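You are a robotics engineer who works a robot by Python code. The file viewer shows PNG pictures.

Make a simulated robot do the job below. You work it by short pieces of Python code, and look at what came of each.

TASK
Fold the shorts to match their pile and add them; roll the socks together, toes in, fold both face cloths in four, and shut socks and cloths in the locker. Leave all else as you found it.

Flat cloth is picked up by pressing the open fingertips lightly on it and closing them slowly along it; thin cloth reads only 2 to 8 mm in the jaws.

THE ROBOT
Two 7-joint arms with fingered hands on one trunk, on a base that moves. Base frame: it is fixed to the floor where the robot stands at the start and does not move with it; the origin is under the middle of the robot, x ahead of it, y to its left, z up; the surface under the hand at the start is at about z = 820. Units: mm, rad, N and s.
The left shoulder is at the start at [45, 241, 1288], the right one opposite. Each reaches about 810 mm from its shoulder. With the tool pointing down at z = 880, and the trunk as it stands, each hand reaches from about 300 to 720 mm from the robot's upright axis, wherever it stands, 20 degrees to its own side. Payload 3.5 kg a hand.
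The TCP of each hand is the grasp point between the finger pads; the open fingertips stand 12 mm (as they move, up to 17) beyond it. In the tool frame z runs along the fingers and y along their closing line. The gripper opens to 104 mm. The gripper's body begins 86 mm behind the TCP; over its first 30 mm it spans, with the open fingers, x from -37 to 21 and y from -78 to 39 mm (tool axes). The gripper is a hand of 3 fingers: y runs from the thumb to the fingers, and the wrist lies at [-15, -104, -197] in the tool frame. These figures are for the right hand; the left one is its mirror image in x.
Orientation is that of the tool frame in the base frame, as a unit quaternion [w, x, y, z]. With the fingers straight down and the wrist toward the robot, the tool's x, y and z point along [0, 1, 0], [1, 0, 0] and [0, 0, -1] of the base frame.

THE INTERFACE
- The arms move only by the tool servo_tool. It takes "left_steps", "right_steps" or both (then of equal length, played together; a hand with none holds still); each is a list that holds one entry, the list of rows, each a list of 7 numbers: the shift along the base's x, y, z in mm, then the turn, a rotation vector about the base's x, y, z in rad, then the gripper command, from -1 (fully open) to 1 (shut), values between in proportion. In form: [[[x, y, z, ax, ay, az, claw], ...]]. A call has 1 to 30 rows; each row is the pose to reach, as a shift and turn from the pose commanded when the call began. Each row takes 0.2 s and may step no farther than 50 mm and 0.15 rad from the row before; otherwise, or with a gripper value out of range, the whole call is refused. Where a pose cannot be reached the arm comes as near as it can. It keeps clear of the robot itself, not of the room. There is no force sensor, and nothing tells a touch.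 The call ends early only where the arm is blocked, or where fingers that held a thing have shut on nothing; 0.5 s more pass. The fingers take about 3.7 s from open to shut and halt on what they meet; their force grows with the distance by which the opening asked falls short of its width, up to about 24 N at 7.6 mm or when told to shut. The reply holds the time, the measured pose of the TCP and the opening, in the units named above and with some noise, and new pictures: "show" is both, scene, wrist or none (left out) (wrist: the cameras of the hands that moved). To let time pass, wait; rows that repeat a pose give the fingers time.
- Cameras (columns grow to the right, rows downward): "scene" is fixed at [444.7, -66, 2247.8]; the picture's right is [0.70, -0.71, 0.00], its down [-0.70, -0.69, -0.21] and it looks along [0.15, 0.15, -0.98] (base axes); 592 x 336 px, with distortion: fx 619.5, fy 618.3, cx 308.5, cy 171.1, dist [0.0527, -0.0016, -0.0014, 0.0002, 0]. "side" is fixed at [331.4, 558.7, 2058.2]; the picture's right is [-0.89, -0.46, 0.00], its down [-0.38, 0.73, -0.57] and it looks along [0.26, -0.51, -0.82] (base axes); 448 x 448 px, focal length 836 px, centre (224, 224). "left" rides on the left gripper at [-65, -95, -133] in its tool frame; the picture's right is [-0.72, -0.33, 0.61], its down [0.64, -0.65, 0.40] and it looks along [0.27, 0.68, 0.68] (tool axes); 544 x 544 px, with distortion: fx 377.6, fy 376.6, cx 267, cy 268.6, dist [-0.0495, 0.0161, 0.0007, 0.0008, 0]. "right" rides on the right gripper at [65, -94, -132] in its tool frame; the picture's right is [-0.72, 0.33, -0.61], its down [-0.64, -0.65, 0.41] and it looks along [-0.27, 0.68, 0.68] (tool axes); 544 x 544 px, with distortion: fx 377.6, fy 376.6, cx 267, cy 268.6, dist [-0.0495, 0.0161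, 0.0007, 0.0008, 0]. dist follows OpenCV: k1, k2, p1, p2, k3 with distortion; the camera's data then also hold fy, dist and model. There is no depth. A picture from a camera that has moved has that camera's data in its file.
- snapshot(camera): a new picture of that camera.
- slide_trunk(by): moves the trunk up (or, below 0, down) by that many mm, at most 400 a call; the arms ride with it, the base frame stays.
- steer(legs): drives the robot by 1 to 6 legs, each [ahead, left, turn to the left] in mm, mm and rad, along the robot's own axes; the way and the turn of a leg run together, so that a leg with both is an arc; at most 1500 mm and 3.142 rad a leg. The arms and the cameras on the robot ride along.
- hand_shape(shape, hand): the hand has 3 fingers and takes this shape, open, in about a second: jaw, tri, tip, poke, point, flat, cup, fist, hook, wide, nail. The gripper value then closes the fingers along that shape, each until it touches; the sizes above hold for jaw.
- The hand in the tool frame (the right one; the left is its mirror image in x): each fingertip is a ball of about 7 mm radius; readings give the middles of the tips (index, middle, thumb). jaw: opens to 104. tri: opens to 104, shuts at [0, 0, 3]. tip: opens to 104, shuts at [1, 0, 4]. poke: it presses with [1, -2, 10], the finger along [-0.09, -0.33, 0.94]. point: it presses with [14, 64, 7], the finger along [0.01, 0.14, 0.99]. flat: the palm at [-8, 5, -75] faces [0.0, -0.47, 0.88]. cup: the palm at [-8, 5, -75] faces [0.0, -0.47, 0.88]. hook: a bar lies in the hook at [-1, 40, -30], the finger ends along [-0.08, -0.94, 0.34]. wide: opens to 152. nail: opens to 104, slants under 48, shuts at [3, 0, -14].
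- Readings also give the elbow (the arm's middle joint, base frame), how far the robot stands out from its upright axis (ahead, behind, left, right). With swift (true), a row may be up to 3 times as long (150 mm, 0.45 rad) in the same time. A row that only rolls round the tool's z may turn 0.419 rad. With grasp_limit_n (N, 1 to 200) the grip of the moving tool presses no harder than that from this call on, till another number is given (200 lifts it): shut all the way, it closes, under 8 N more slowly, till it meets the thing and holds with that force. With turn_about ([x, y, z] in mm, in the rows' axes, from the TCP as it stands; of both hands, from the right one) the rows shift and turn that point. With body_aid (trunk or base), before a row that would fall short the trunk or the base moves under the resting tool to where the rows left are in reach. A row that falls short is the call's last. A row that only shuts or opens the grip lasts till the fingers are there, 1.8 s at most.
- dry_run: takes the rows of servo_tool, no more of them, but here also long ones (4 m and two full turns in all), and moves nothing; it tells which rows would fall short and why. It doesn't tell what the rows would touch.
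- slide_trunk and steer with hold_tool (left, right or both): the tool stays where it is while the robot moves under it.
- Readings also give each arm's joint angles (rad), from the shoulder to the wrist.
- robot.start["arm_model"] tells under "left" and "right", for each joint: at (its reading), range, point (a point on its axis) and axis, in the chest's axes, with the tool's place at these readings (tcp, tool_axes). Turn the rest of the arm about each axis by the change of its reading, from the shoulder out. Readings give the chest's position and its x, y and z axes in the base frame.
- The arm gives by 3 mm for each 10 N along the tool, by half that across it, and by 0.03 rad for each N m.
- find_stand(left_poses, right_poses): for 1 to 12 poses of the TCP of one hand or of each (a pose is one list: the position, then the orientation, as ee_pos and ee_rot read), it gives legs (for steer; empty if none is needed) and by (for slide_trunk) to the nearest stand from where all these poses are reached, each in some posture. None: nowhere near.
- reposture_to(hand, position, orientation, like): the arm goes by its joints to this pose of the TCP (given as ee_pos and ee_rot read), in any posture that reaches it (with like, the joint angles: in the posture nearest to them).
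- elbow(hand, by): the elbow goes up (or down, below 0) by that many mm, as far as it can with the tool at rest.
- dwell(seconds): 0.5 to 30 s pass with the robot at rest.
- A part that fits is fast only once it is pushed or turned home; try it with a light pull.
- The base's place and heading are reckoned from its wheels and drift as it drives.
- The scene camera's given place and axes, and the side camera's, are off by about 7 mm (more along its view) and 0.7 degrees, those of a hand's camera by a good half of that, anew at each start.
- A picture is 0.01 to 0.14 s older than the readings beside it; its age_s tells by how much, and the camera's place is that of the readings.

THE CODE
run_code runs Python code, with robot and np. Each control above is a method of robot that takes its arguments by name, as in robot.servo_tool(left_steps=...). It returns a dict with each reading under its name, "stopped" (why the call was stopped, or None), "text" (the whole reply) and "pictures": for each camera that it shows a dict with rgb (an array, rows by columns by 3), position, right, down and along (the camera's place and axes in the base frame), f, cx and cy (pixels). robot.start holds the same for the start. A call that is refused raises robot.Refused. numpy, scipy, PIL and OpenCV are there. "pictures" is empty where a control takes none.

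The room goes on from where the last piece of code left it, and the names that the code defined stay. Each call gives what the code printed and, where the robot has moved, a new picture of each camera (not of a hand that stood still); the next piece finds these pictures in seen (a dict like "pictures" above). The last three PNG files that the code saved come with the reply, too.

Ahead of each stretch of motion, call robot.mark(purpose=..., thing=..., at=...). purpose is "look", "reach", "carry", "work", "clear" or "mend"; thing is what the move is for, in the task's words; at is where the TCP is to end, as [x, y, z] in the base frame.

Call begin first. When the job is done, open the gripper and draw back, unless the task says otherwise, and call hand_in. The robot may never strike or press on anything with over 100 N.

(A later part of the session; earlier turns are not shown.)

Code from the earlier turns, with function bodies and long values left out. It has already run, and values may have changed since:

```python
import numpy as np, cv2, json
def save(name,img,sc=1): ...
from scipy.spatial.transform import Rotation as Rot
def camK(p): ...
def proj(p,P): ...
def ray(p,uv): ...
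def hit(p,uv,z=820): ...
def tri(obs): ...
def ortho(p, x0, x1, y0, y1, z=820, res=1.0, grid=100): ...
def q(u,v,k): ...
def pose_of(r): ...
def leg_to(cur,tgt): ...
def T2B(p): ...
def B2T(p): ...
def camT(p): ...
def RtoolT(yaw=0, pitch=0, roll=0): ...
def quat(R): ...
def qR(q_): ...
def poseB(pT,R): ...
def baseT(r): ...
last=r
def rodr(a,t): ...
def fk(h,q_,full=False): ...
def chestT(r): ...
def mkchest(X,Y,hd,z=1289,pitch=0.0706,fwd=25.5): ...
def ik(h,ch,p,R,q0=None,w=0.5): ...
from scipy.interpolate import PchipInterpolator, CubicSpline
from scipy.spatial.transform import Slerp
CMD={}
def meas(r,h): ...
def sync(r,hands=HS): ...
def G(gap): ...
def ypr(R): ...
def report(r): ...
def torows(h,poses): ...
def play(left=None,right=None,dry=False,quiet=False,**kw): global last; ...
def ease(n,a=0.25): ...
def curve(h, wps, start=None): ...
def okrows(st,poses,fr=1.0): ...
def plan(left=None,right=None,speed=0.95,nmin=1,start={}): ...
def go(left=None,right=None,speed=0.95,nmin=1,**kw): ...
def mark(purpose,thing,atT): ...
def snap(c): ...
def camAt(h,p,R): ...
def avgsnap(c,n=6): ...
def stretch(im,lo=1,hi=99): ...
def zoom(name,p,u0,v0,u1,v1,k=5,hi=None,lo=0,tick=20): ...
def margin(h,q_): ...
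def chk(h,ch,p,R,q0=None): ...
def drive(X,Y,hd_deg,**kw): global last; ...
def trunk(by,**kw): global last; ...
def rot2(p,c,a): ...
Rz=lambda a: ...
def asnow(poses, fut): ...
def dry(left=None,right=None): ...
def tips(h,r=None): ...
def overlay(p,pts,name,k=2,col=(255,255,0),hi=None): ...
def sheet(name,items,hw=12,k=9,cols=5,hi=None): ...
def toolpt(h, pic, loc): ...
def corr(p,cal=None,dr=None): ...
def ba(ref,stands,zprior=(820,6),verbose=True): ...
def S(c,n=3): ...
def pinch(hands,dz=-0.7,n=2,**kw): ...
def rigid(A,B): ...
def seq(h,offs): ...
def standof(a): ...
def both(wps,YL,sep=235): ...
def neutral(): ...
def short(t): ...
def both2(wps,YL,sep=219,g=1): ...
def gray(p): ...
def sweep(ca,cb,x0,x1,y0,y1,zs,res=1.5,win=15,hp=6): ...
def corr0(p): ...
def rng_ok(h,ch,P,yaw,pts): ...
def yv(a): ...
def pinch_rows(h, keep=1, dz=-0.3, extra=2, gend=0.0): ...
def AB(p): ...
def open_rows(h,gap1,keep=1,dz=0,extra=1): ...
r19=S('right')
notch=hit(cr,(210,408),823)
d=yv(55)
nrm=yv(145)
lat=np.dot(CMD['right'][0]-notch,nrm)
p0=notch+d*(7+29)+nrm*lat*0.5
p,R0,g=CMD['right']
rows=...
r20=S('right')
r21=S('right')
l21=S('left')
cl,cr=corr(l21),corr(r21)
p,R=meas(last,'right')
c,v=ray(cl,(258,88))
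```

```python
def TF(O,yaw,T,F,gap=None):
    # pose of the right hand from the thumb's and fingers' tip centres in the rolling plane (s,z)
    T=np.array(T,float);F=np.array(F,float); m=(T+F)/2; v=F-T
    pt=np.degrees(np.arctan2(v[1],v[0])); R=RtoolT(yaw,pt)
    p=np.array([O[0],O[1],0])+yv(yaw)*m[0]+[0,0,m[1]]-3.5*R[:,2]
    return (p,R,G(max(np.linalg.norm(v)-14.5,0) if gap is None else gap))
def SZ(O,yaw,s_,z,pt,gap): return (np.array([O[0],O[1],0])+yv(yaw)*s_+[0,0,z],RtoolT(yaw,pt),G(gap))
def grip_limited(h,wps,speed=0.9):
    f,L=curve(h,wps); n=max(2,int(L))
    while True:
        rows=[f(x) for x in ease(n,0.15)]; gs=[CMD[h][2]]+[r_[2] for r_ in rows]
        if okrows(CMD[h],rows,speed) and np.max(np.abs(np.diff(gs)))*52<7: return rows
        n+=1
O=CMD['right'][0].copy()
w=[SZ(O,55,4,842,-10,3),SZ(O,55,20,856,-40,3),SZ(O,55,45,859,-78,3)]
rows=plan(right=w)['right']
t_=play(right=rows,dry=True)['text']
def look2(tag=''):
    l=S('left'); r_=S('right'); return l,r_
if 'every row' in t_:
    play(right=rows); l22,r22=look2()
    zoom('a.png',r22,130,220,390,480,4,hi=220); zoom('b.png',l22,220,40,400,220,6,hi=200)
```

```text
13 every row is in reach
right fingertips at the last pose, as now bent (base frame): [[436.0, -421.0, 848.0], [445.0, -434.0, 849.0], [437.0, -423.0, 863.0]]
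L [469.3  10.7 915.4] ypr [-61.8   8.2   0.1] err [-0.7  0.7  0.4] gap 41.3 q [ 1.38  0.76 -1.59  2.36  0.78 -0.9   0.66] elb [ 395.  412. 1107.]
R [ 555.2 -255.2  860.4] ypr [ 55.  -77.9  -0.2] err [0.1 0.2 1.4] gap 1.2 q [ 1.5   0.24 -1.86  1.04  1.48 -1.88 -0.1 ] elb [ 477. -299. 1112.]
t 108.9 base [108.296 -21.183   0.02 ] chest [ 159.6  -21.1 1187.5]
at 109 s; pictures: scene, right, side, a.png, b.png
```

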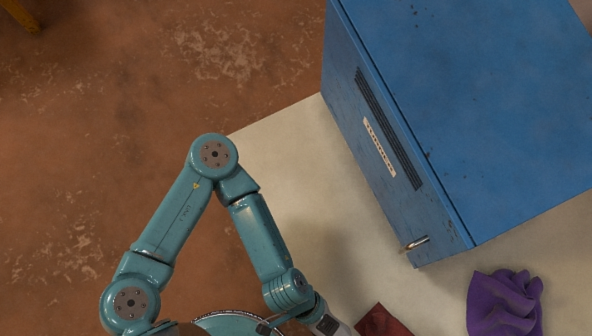

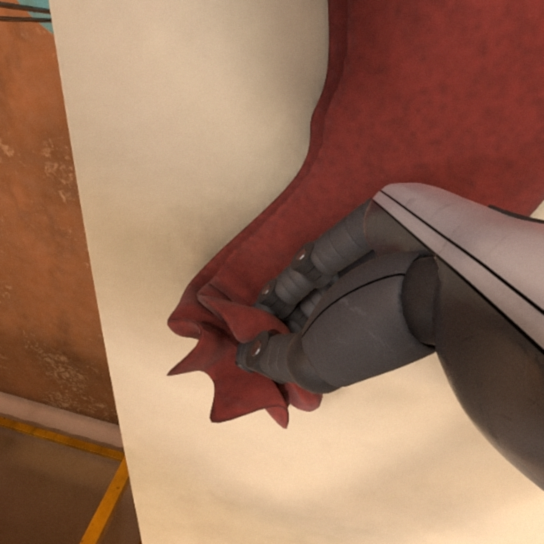

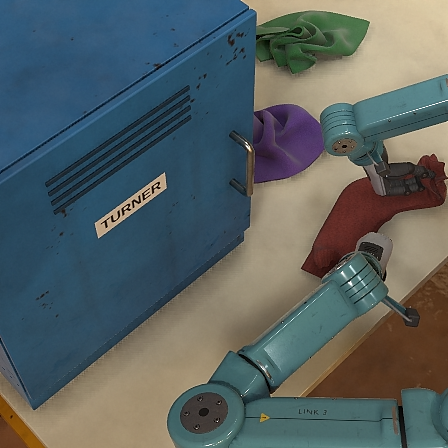

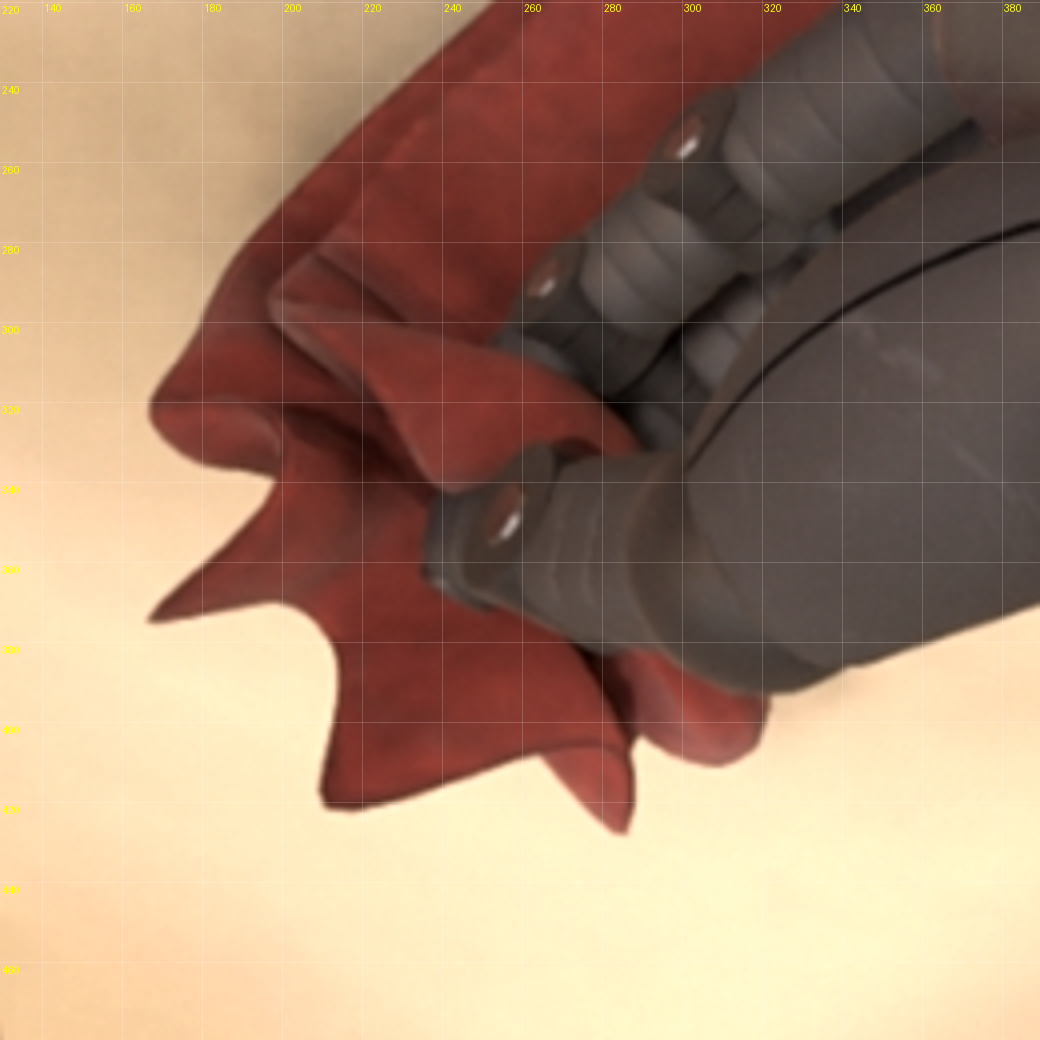

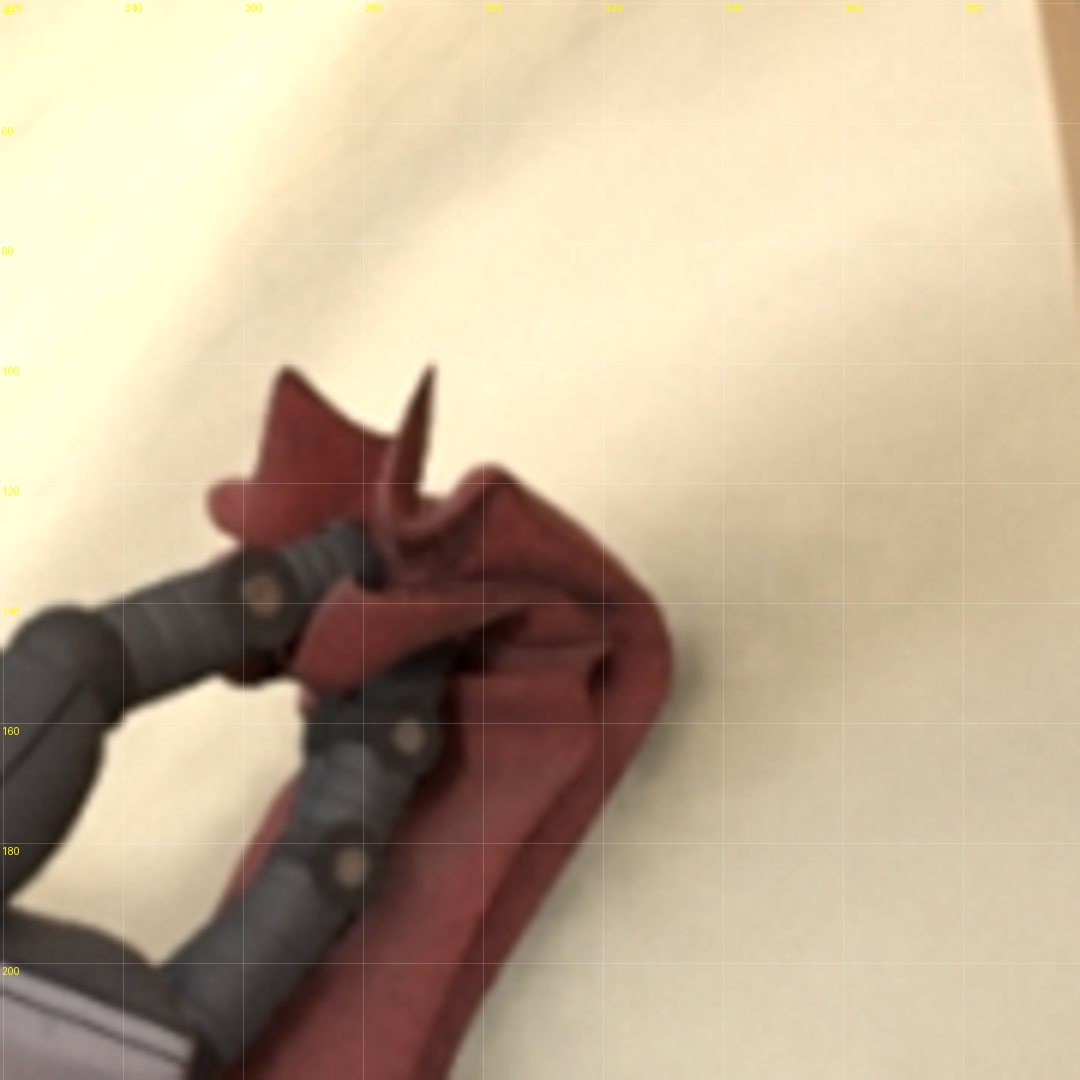

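```python
w=[SZ(O,55,58,856,-68,3),TF(O,55,(57,858),(72,842)),TF(O,55,(60,852),(92,841)),TF(O,55,(62,846),(105,846))]
rows=grip_limited('right',w)
play(right=rows); l23,r23=look2()
zoom('a.png',r23,130,220,390,480,4,hi=220); zoom('b.png',l23,220,60,400,240,6,hi=200)
```

```text
L [469.4  10.8 915.3] ypr [-61.8   8.2   0.1] err [-0.6  0.8  0.3] gap 41.3 q [ 1.38  0.76 -1.59  2.36  0.77 -0.89  0.66] elb [ 395.  413. 1107.]
R [ 577.1 -224.   850. ] ypr [55.2 -0.1  0.2] err [-0.1 -0.2  0.5] gap 26.5 q [ 1.28  1.09 -1.51  1.93  1.34 -0.7  -0.1 ] elb [ 341. -512. 1118.]
t 112.0 base [108.263 -21.088   0.02 ] chest [ 159.4  -21.1 1188.4]
at 112 s; pictures: scene, right, side, a.png, b.png
```

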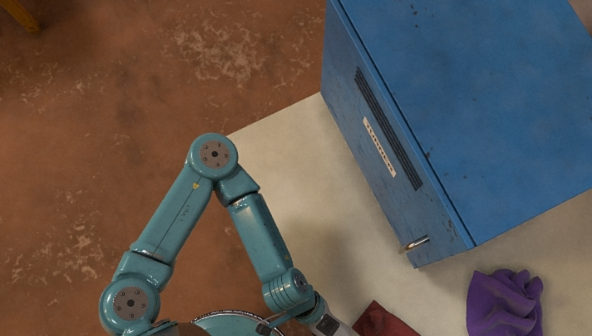

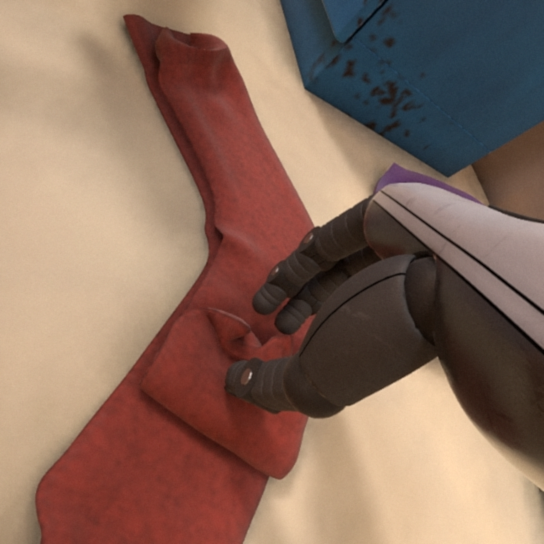

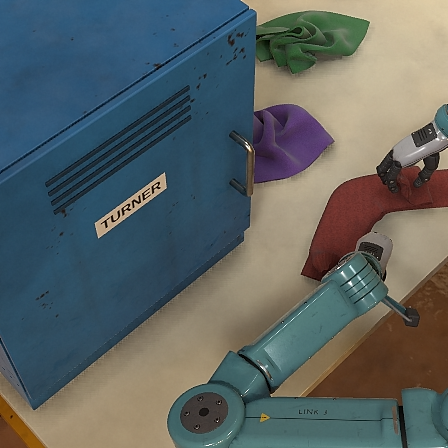

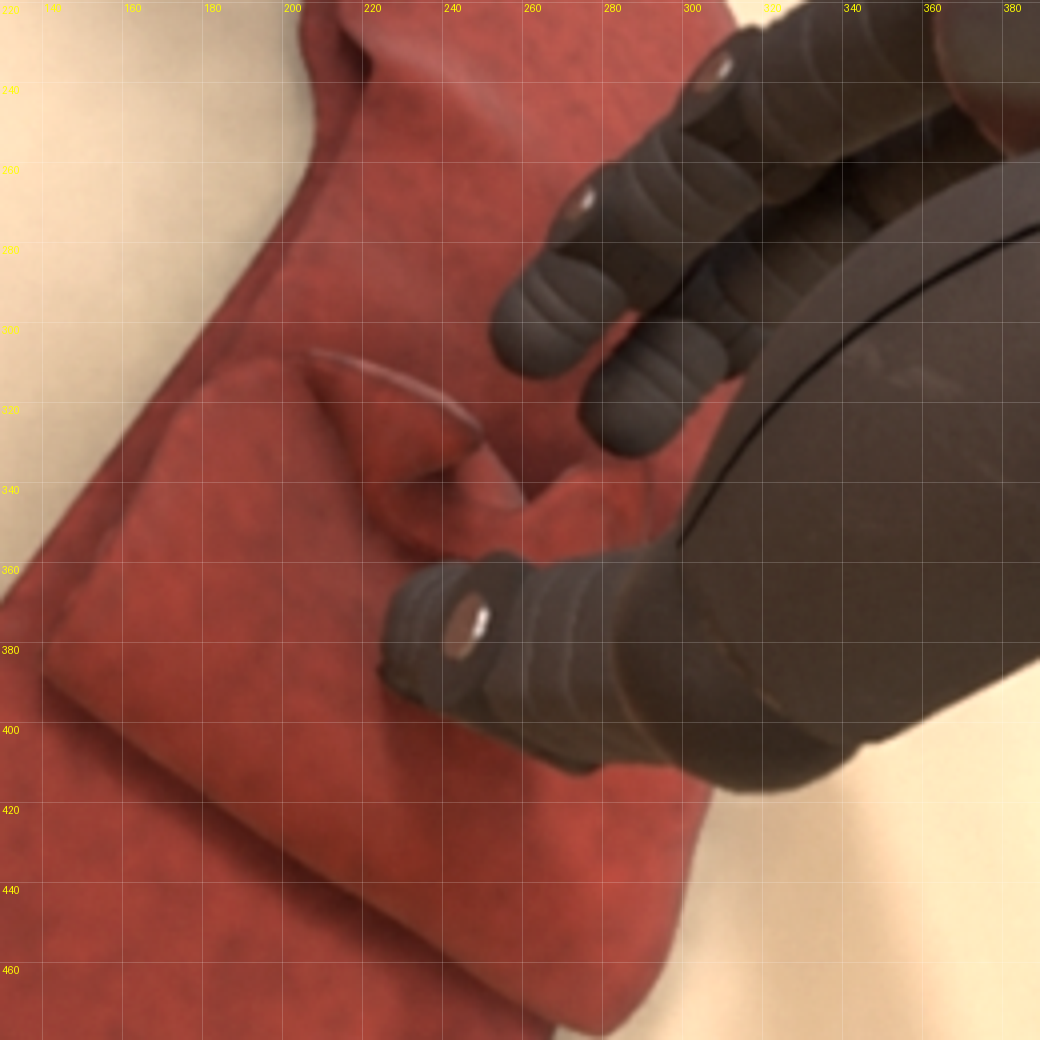

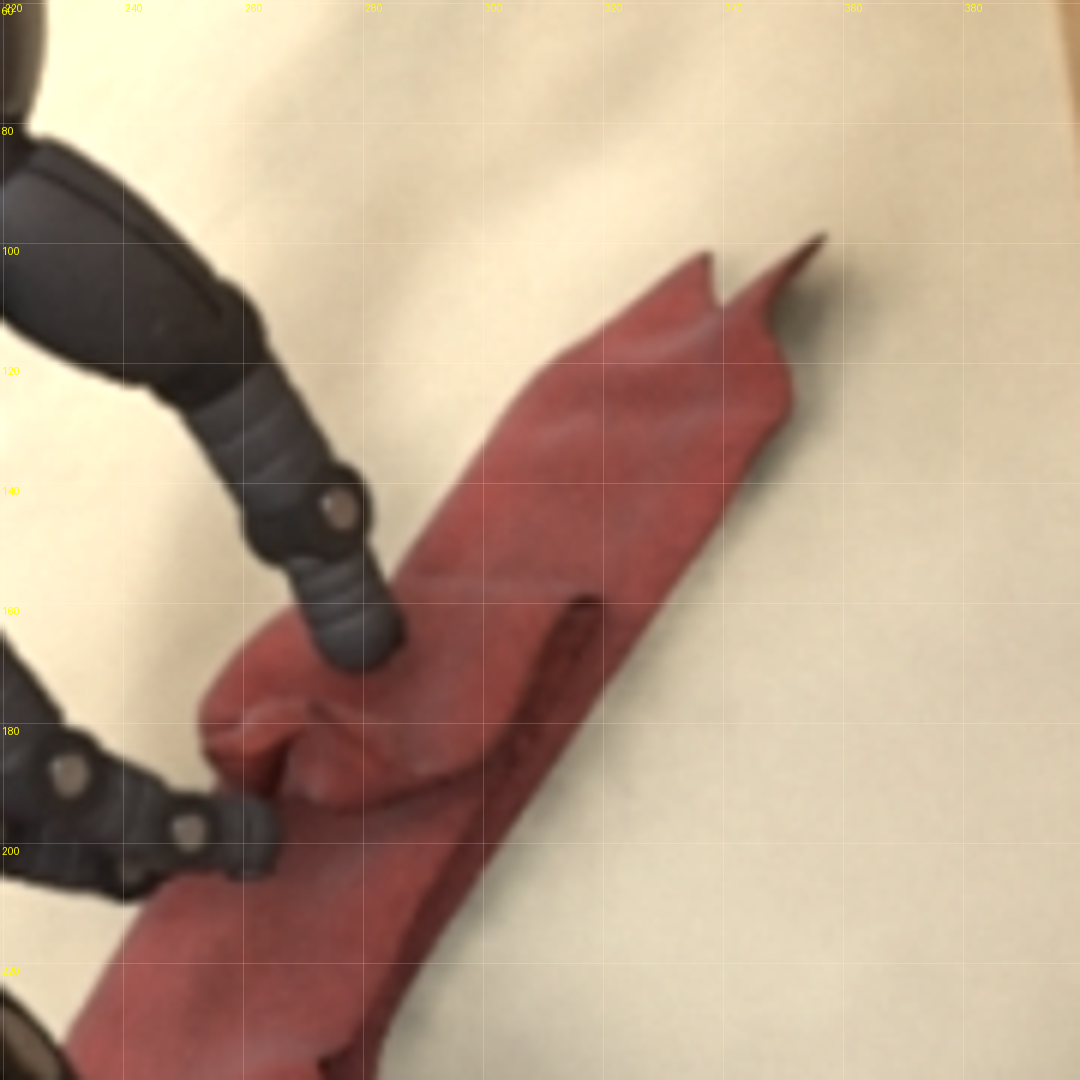

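```python
def sn(P,O_=None,yaw=55):
    O_=O if O_ is None else O_; v=np.array(P,float)-[O_[0],O_[1],0]; return np.round([v@yv(yaw),v@yv(yaw+90),v[2]],1)
def orthoR(p,O_,yaw,s0,s1,n0,n1,z,res=0.4,grid=20):
    c=dict(corr(p)); Q=Rz(np.radians(yaw))
    c['position']=(c['position']-[O_[0],O_[1],0])@Q
    for k in('right','down','along'): c[k]=c[k]@Q
    return ortho(c,s0,s1,n0,n1,z=z,res=res,grid=grid)
sd4=S('side')
save('a.png',np.hstack([orthoR(r23,O,55,-100,200,-80,80,830),orthoR(l23,O,55,-100,200,-80,80,830),orthoR(sd4,O,55,-100,200,-80,80,830)]))
cl,cr=corr(l23),corr(r23)
for a,b_ in[((317,159),(140,387)),((302,186),(174,318)),((271,177),(260,345)),((271,192),(250,327))]:
    X,e=tri([(cl,a),(cr,b_)]); print(sn(X),e)
for px in[(337.5,101),(340,111),(357,98),(351,127),(308,122)]: print(px,sn(hit(cl,px,824)),sn(hit(cl,px,834)))
```

```text
[ 39.8  31.9 828.7] [1.4, 1.4]
[ 74.6  36.7 829.5] [1.1, 1.1]
[ 79.1   0.2 847.2] [1.4, 1.4]
[ 91.5   4.  838.1] [0.1, 0.1]
(337.5, 101) [-47.1  -7.6 824. ] [-34.9   9.6 834. ]
(340, 111) [-30.2   9.  824. ] [-18.8  25.4 834. ]
(357, 98) [-46.4  23.9 824. ] [-34.2  39.6 834. ]
(351, 127) [ -4.6  44.3 824. ] [  5.5  58.9 834. ]
(308, 122) [-19.4 -39.3 824. ] [ -8.6 -20.6 834. ]
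at 112 s; pictures: a.png
```

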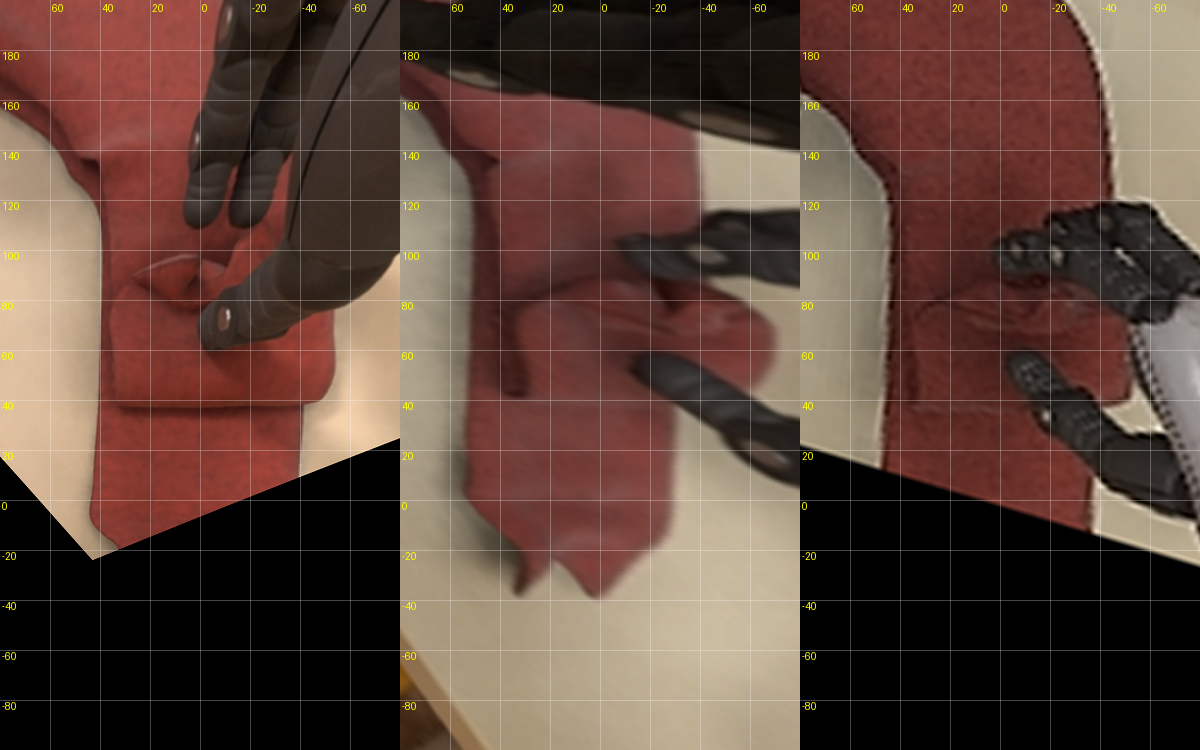

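```python
mark('mend','socks',SZ(O,55,26,842,0,0)[0])
def shiftn(pose,n,yaw=55): return (pose[0]+yv(yaw+90)*n,pose[1],pose[2])
w=[SZ(O,55,85,841,0,30),SZ(O,55,84,839.5,0,16),SZ(O,55,83,839.5,0,2),]
play(right=grip_limited('right',w)+[w[-1]],quiet=True); print(last['right_finger_gap'],last['right_fingertips'])
w=[SZ(O,55,74,850,0,2),shiftn(SZ(O,55,45,852,0,2),5),shiftn(SZ(O,55,24,843,0,2),9)]
play(**plan(right=w,speed=0.45)); l24,r24=look2()
zoom('a.png',r24,130,220,390,480,4,hi=220); zoom('b.png',l24,220,60,400,240,6,hi=200)
```

```text
7.8 [[5.7, 9.5, 2.9], [-12.3, 8.0, 2.0], [1.1, -3.9, 0.3]]
L [469.5  11.  915.3] ypr [-61.8   8.2   0.1] err [-0.5  1.   0.3] gap 41.3 q [ 1.38  0.76 -1.59  2.36  0.77 -0.89  0.66] elb [ 395.  413. 1107.]
R [ 535.3 -267.4  843.3] ypr [55.1 -0.1  0.1] err [-0.4 -0.   0.3] gap 3.5 q [ 1.22  1.28 -1.52  2.05  1.37 -0.63 -0.2 ] elb [ 293. -539. 1132.]
t 118.0 base [108.357 -21.055   0.02 ] chest [ 159.4  -21.  1188.4]
at 118 s; pictures: scene, right, side, a.png, b.png
```

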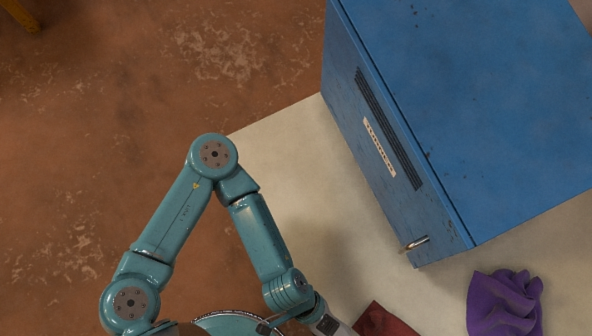

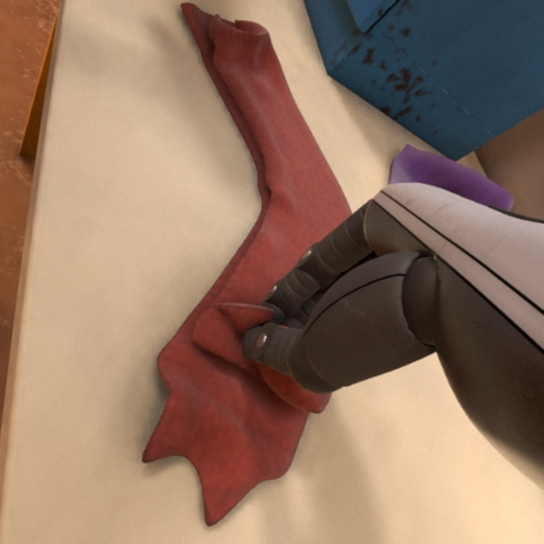

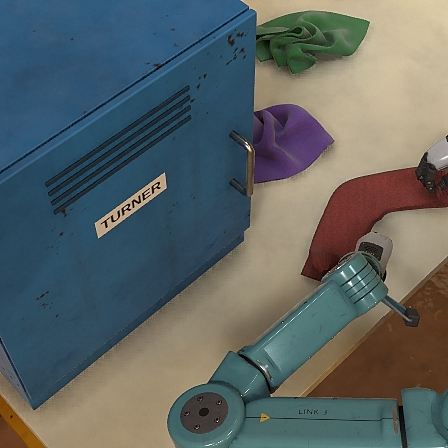

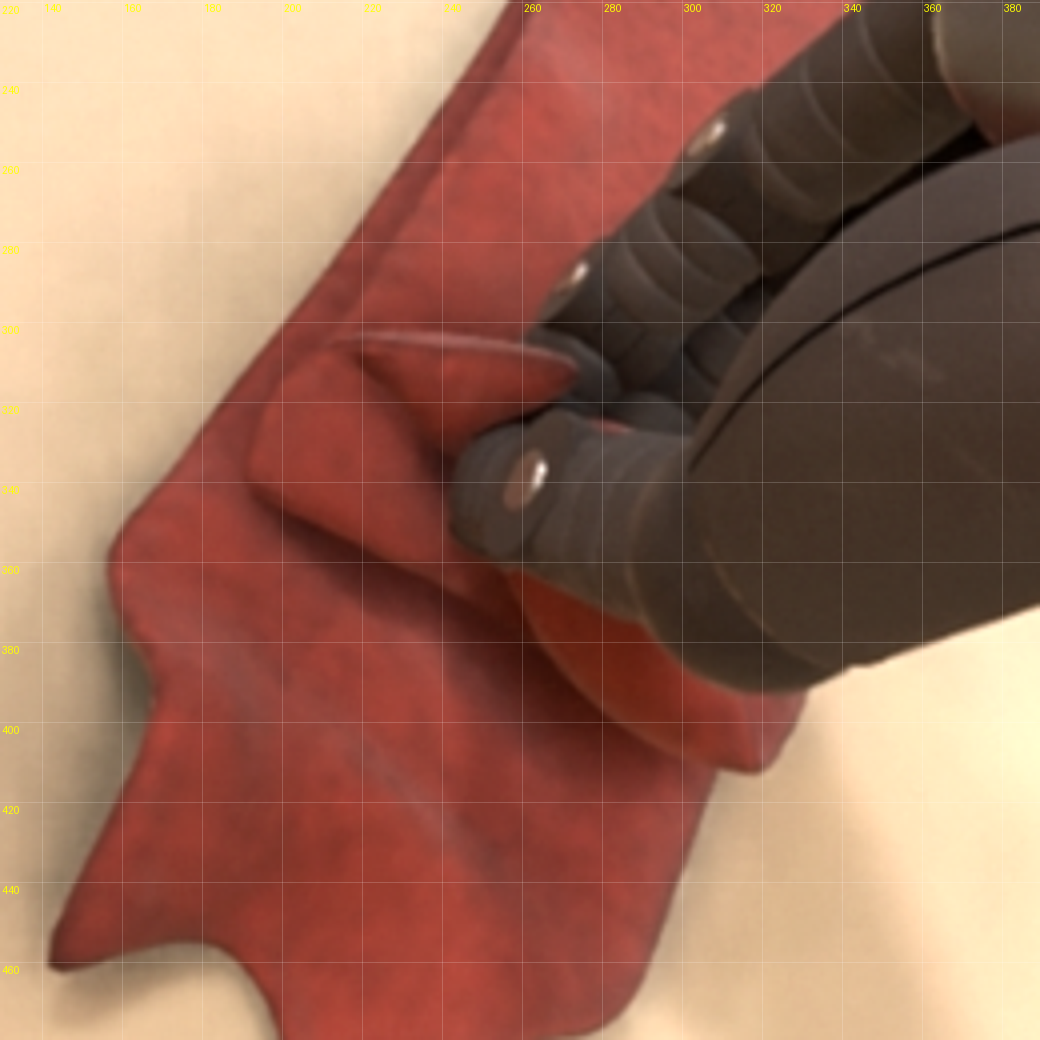

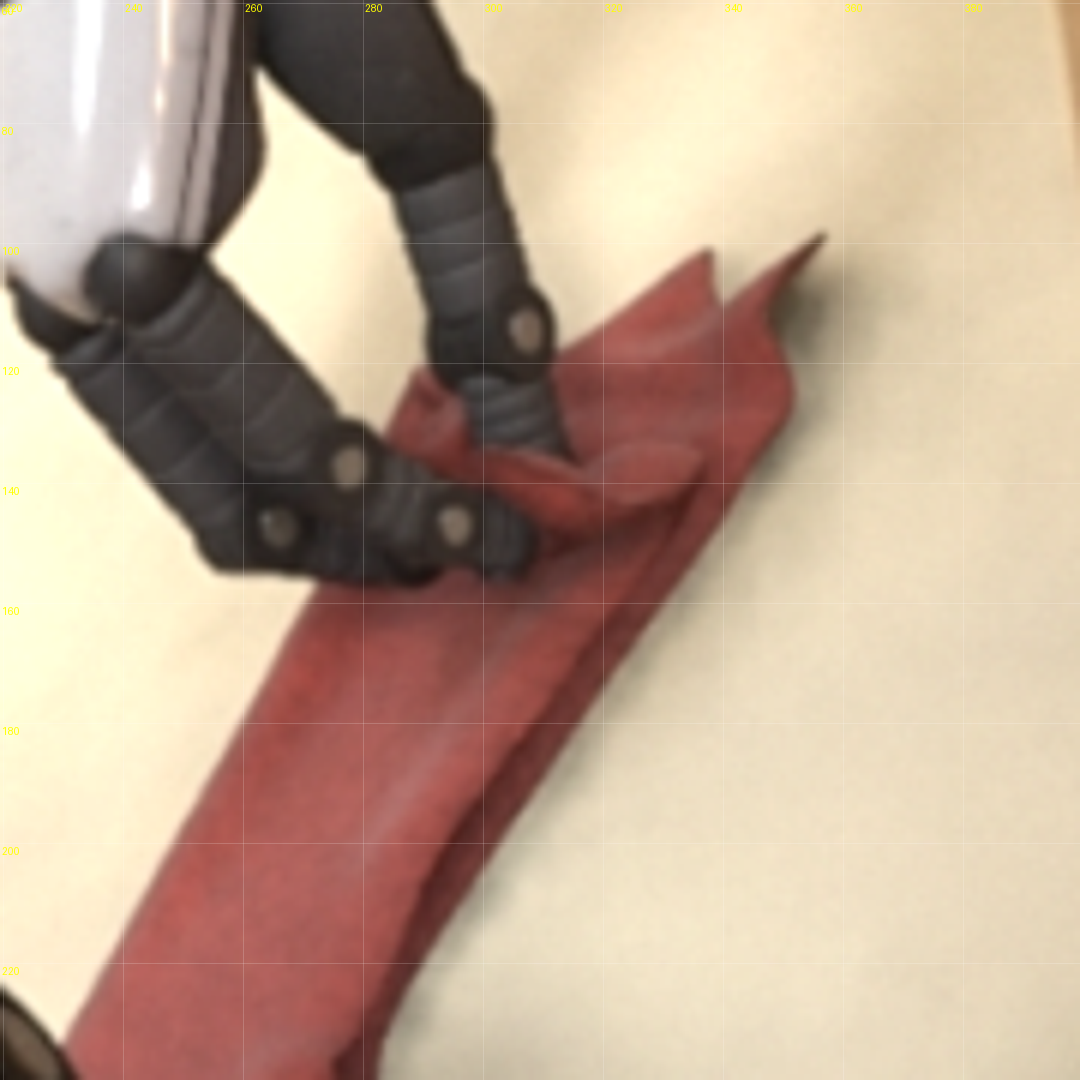

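```python
w=[shiftn(SZ(O,55,26,843,0,18),9),shiftn(SZ(O,55,26,866,0,22),9),shiftn(SZ(O,55,-5,868,1,22),7),shiftn(SZ(O,55,-12,850,1.5,22),6)]
play(right=grip_limited('right',w)); l25,r25=look2()
zoom('a.png',r25,130,180,390,440,4,hi=220); zoom('b.png',l25,220,60,400,240,6,hi=200)
save('c.png',np.hstack([orthoR(r25,O,55,-80,120,-80,80,828),orthoR(l25,O,55,-80,120,-80,80,828)]))
```

```text
L [469.4  10.8 915.3] ypr [-61.8   8.2   0.1] err [-0.6  0.8  0.3] gap 41.3 q [ 1.38  0.76 -1.59  2.36  0.77 -0.89  0.66] elb [ 395.  412. 1107.]
R [ 517.3 -298.2  849.4] ypr [55.2  1.4  0.2] err [-0.2  0.4 -0.6] gap 20.7 q [ 1.18  1.4  -1.5   2.08  1.52 -0.58 -0.38] elb [ 259. -552. 1148.]
t 127.6 base [108.263 -21.088   0.02 ] chest [ 159.4  -21.1 1188.4]
at 128 s; pictures: scene, right, side, a.png, b.png, c.png
```

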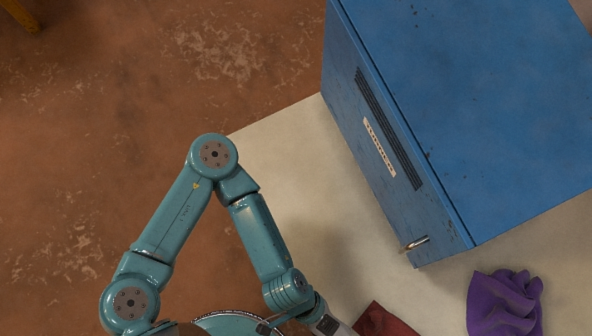

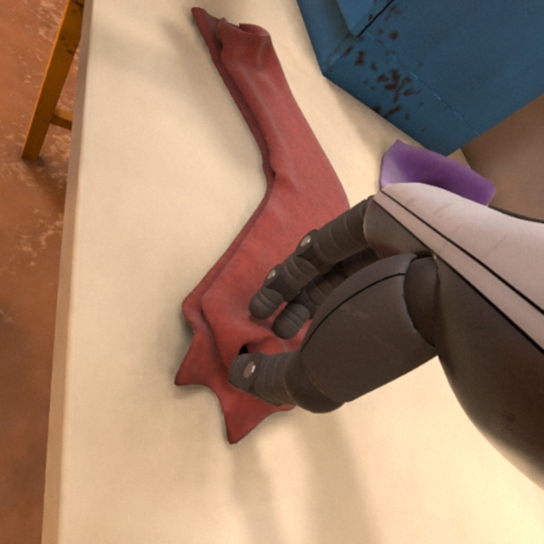

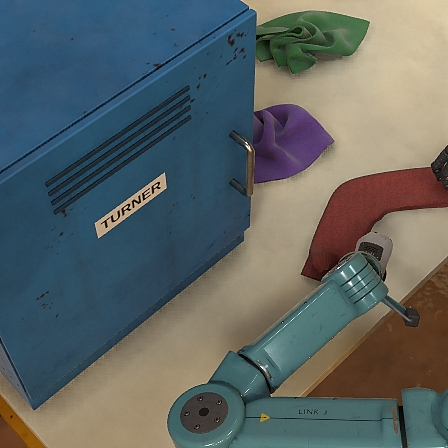

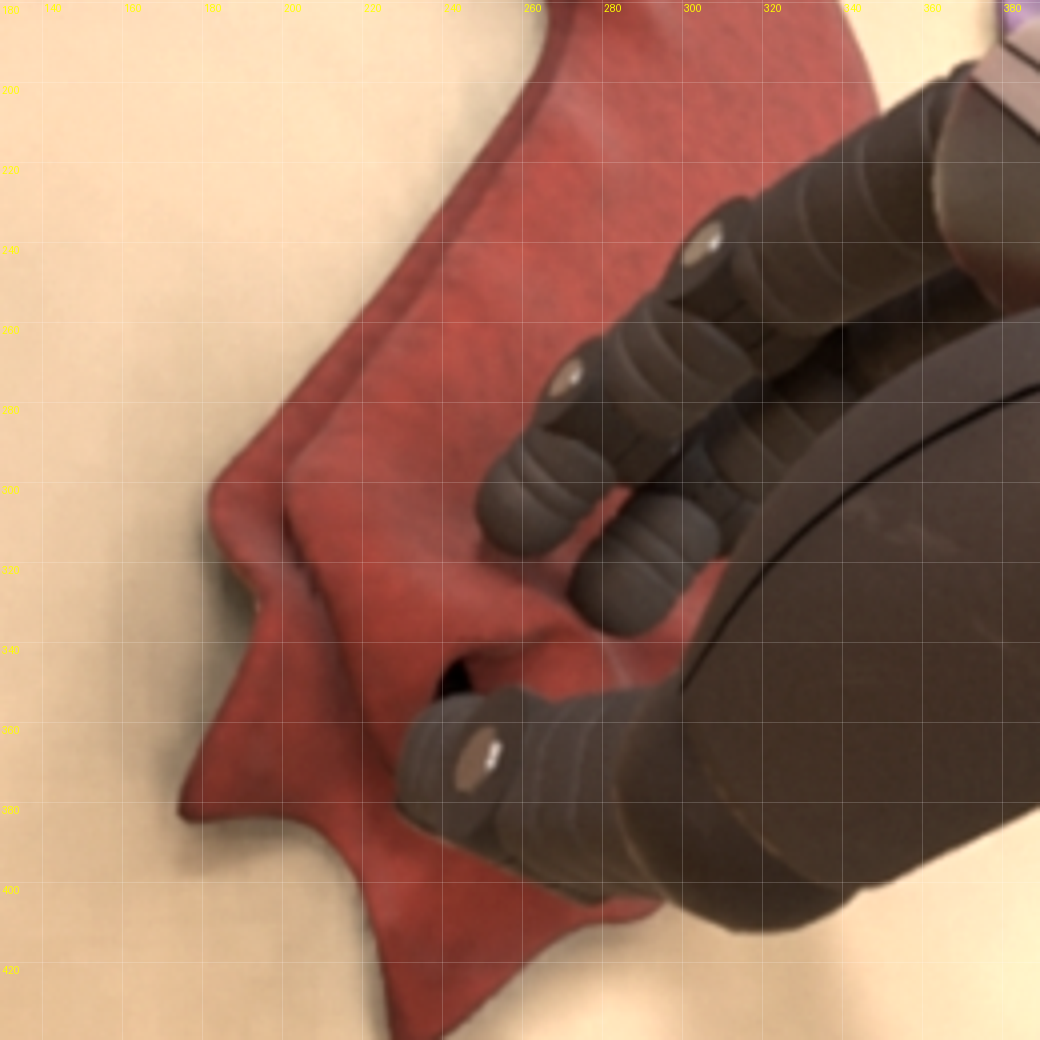

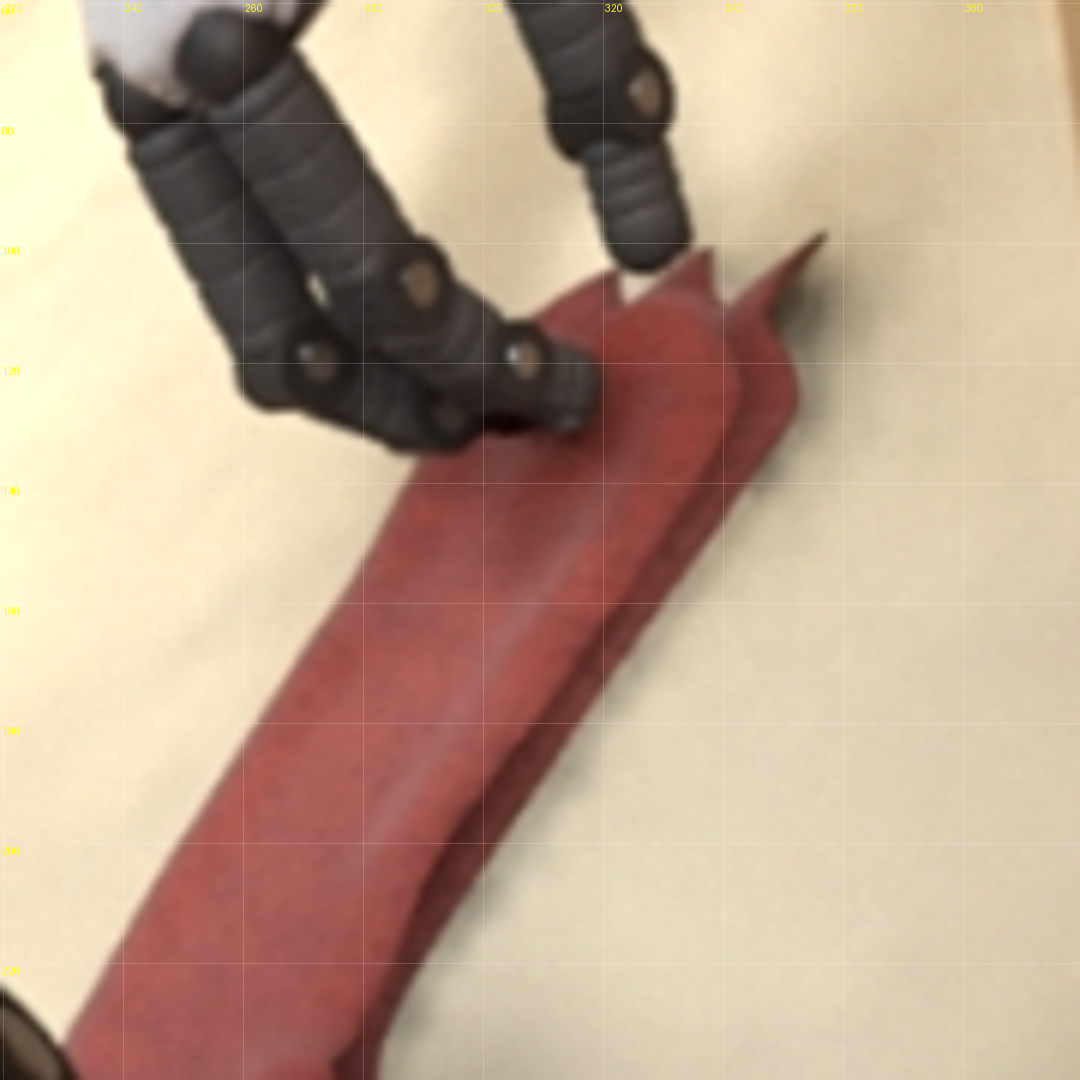

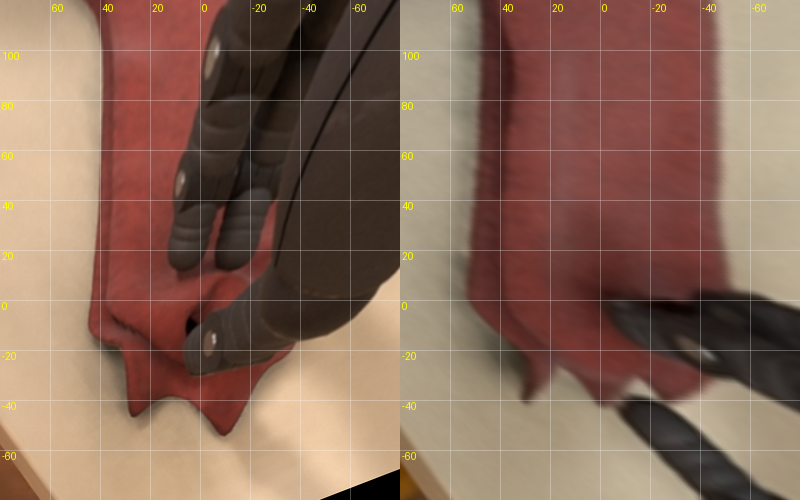

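```python
def curve(h,wps,start=None):
    st=start or CMD[h]; W=[(np.array(st[0],float),st[1],st[2])]
    for w in wps:
        p,R,g=(list(w)+[None,None])[:3]
        W.append((W[-1][0] if p is None else np.array(p,float),W[-1][1] if R is None else R,W[-1][2] if g is None else g))
    d=[max(np.linalg.norm(b[0]-a[0])/50,Rot.from_matrix(b[1]@a[1].T).magnitude()/0.15,GW[0]*abs(b[2]-a[2])*52/6,0.2) for a,b in zip(W[:-1],W[1:])]
    S_=np.r_[0,np.cumsum(d)]; Ltot=S_[-1]; S_=S_/Ltot
    fp=PchipInterpolator(S_,np.array([w[0] for w in W])); fr=Slerp(S_,Rot.from_matrix(np.array([w[1] for w in W]))); gs=[w[2] for w in W]
    def f(s_):
        s_=float(np.clip(s_,0,1)); return (fp(s_),fr(s_).as_matrix(),float(np.interp(s_,S_,gs)))
    return f,Ltot
GW=[1.0]
def fine(h,wps,speed=0.9,mm=None):
    f,L=curve(h,wps); n=max(2,int(np.ceil(L)))
    while True:
        rows=[f(x) for x in ease(n,0.12)]
        st=np.linalg.norm(np.diff([CMD[h][0]]+[r_[0] for r_ in rows],axis=0),axis=1).max()
        if okrows(CMD[h],rows,speed) and (mm is None or st<=mm): return rows
        n+=1
mark('work','socks',SZ(O,55,5,832,0,0)[0])
w=[shiftn(SZ(O,55,21,848,1,40),11),shiftn(SZ(O,55,21,831.5,1,40),11)]
play(right=fine('right',w,mm=12)+[w[-1]]); print(last['right_fingertips'])
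r26=S('right'); zoom('a.png',r26,130,200,390,460,4,hi=220)
```

```text
L [468.9  11.1 915.3] ypr [-61.8   8.2   0.1] err [-1.1  1.1  0.3] gap 41.3 q [ 1.38  0.76 -1.59  2.36  0.78 -0.9   0.66] elb [ 395.  412. 1107.]
R [ 532.5 -268.2  835.1] ypr [55.1  0.9  0.1] err [0.2 0.5 3.6] gap 39.8 q [ 1.23  1.28 -1.57  2.04  1.37 -0.58 -0.22] elb [ 291. -540. 1133.]
t 130.5 base [108.263 -21.088   0.02 ] chest [ 159.1  -20.8 1187.6]
[[7.0, 27.1, 4.3], [-11.2, 27.6, 3.8], [0.1, -27.9, 2.9]]
at 131 s; pictures: scene, right, side, a.png
```

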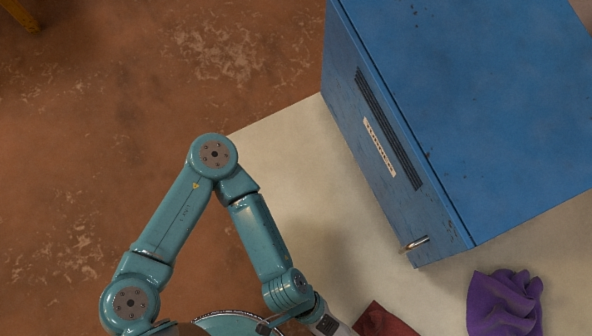

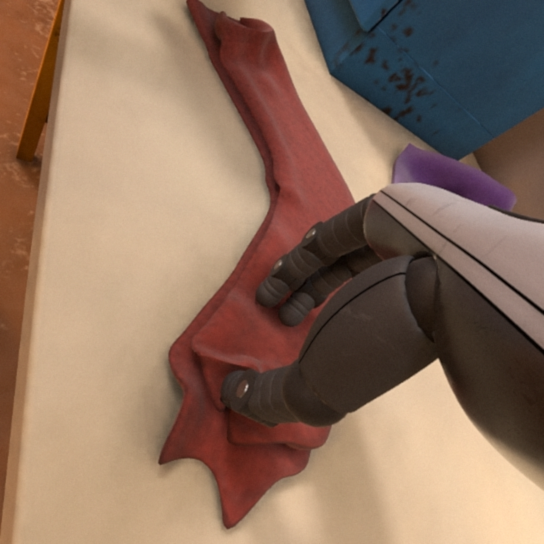

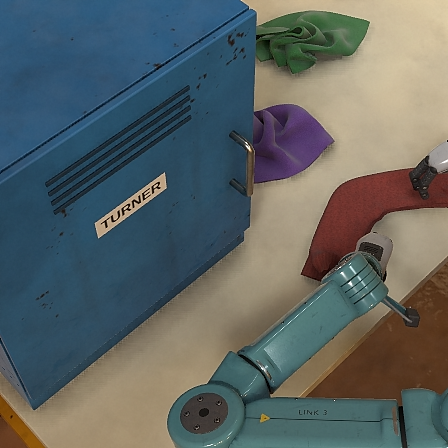

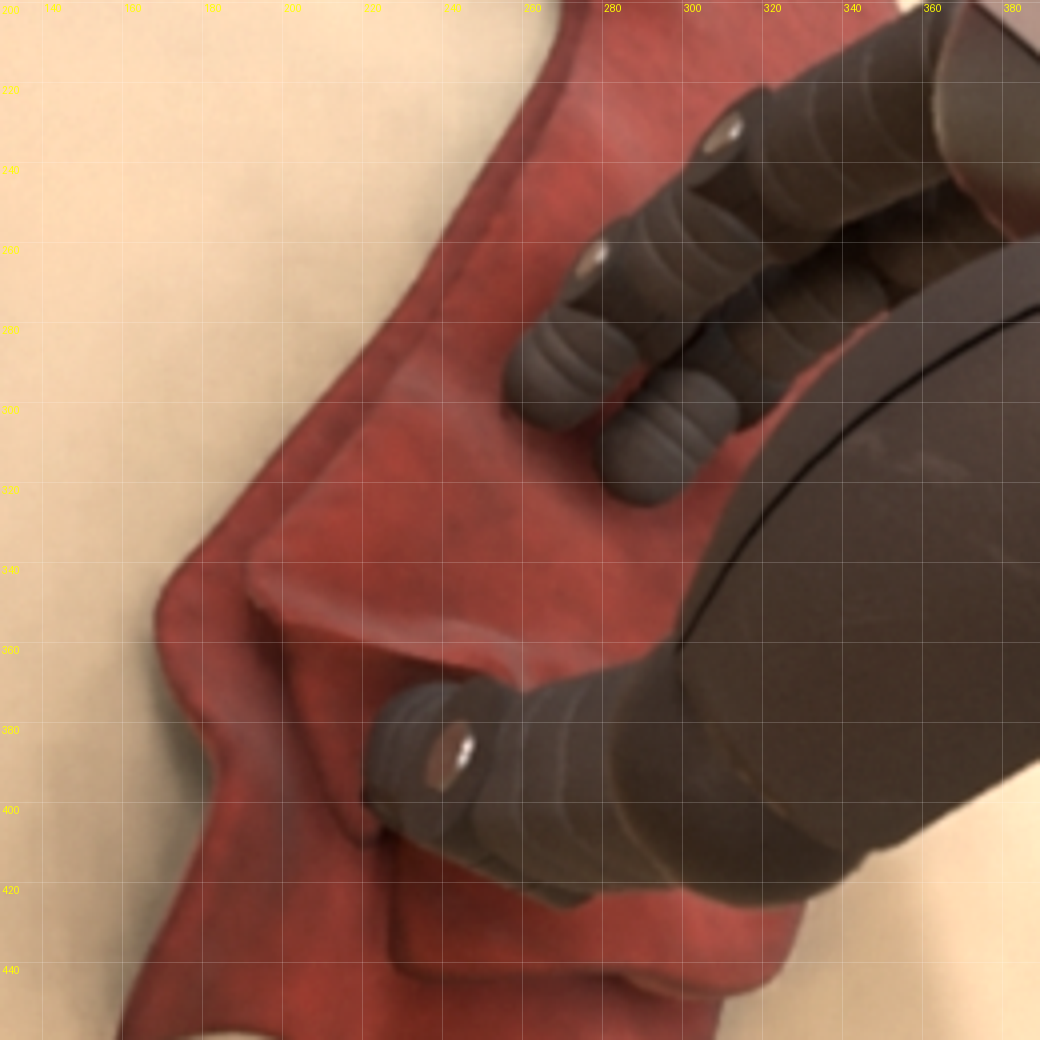

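```python
play(right=pinch_rows('right',keep=-1,gend=0,dz=-0.3,extra=2)); print(last['right_fingertips'])
l27,r27=look2()
zoom('a.png',r27,130,200,390,460,4,hi=220); zoom('b.png',l27,220,60,400,240,6,hi=200)
```

```text
L [469.2  11.1 915.4] ypr [-61.8   8.2   0.1] err [-0.8  1.1  0.4] gap 41.3 q [ 1.38  0.76 -1.59  2.36  0.78 -0.9   0.66] elb [ 395.  412. 1107.]
R [ 523.4 -282.3  833.8] ypr [55.2  1.3  0. ] err [1.3 1.1 2.6] gap 9.8 q [ 1.22  1.34 -1.57  2.05  1.42 -0.55 -0.29] elb [ 276. -546. 1138.]
t 132.8 base [108.263 -21.088   0.02 ] chest [ 159.4  -20.8 1187.5]
[[9.0, 10.0, 3.1], [-11.6, 11.3, 3.2], [2.9, -5.7, 0.8]]
at 133 s; pictures: scene, right, side, a.png, b.png
```

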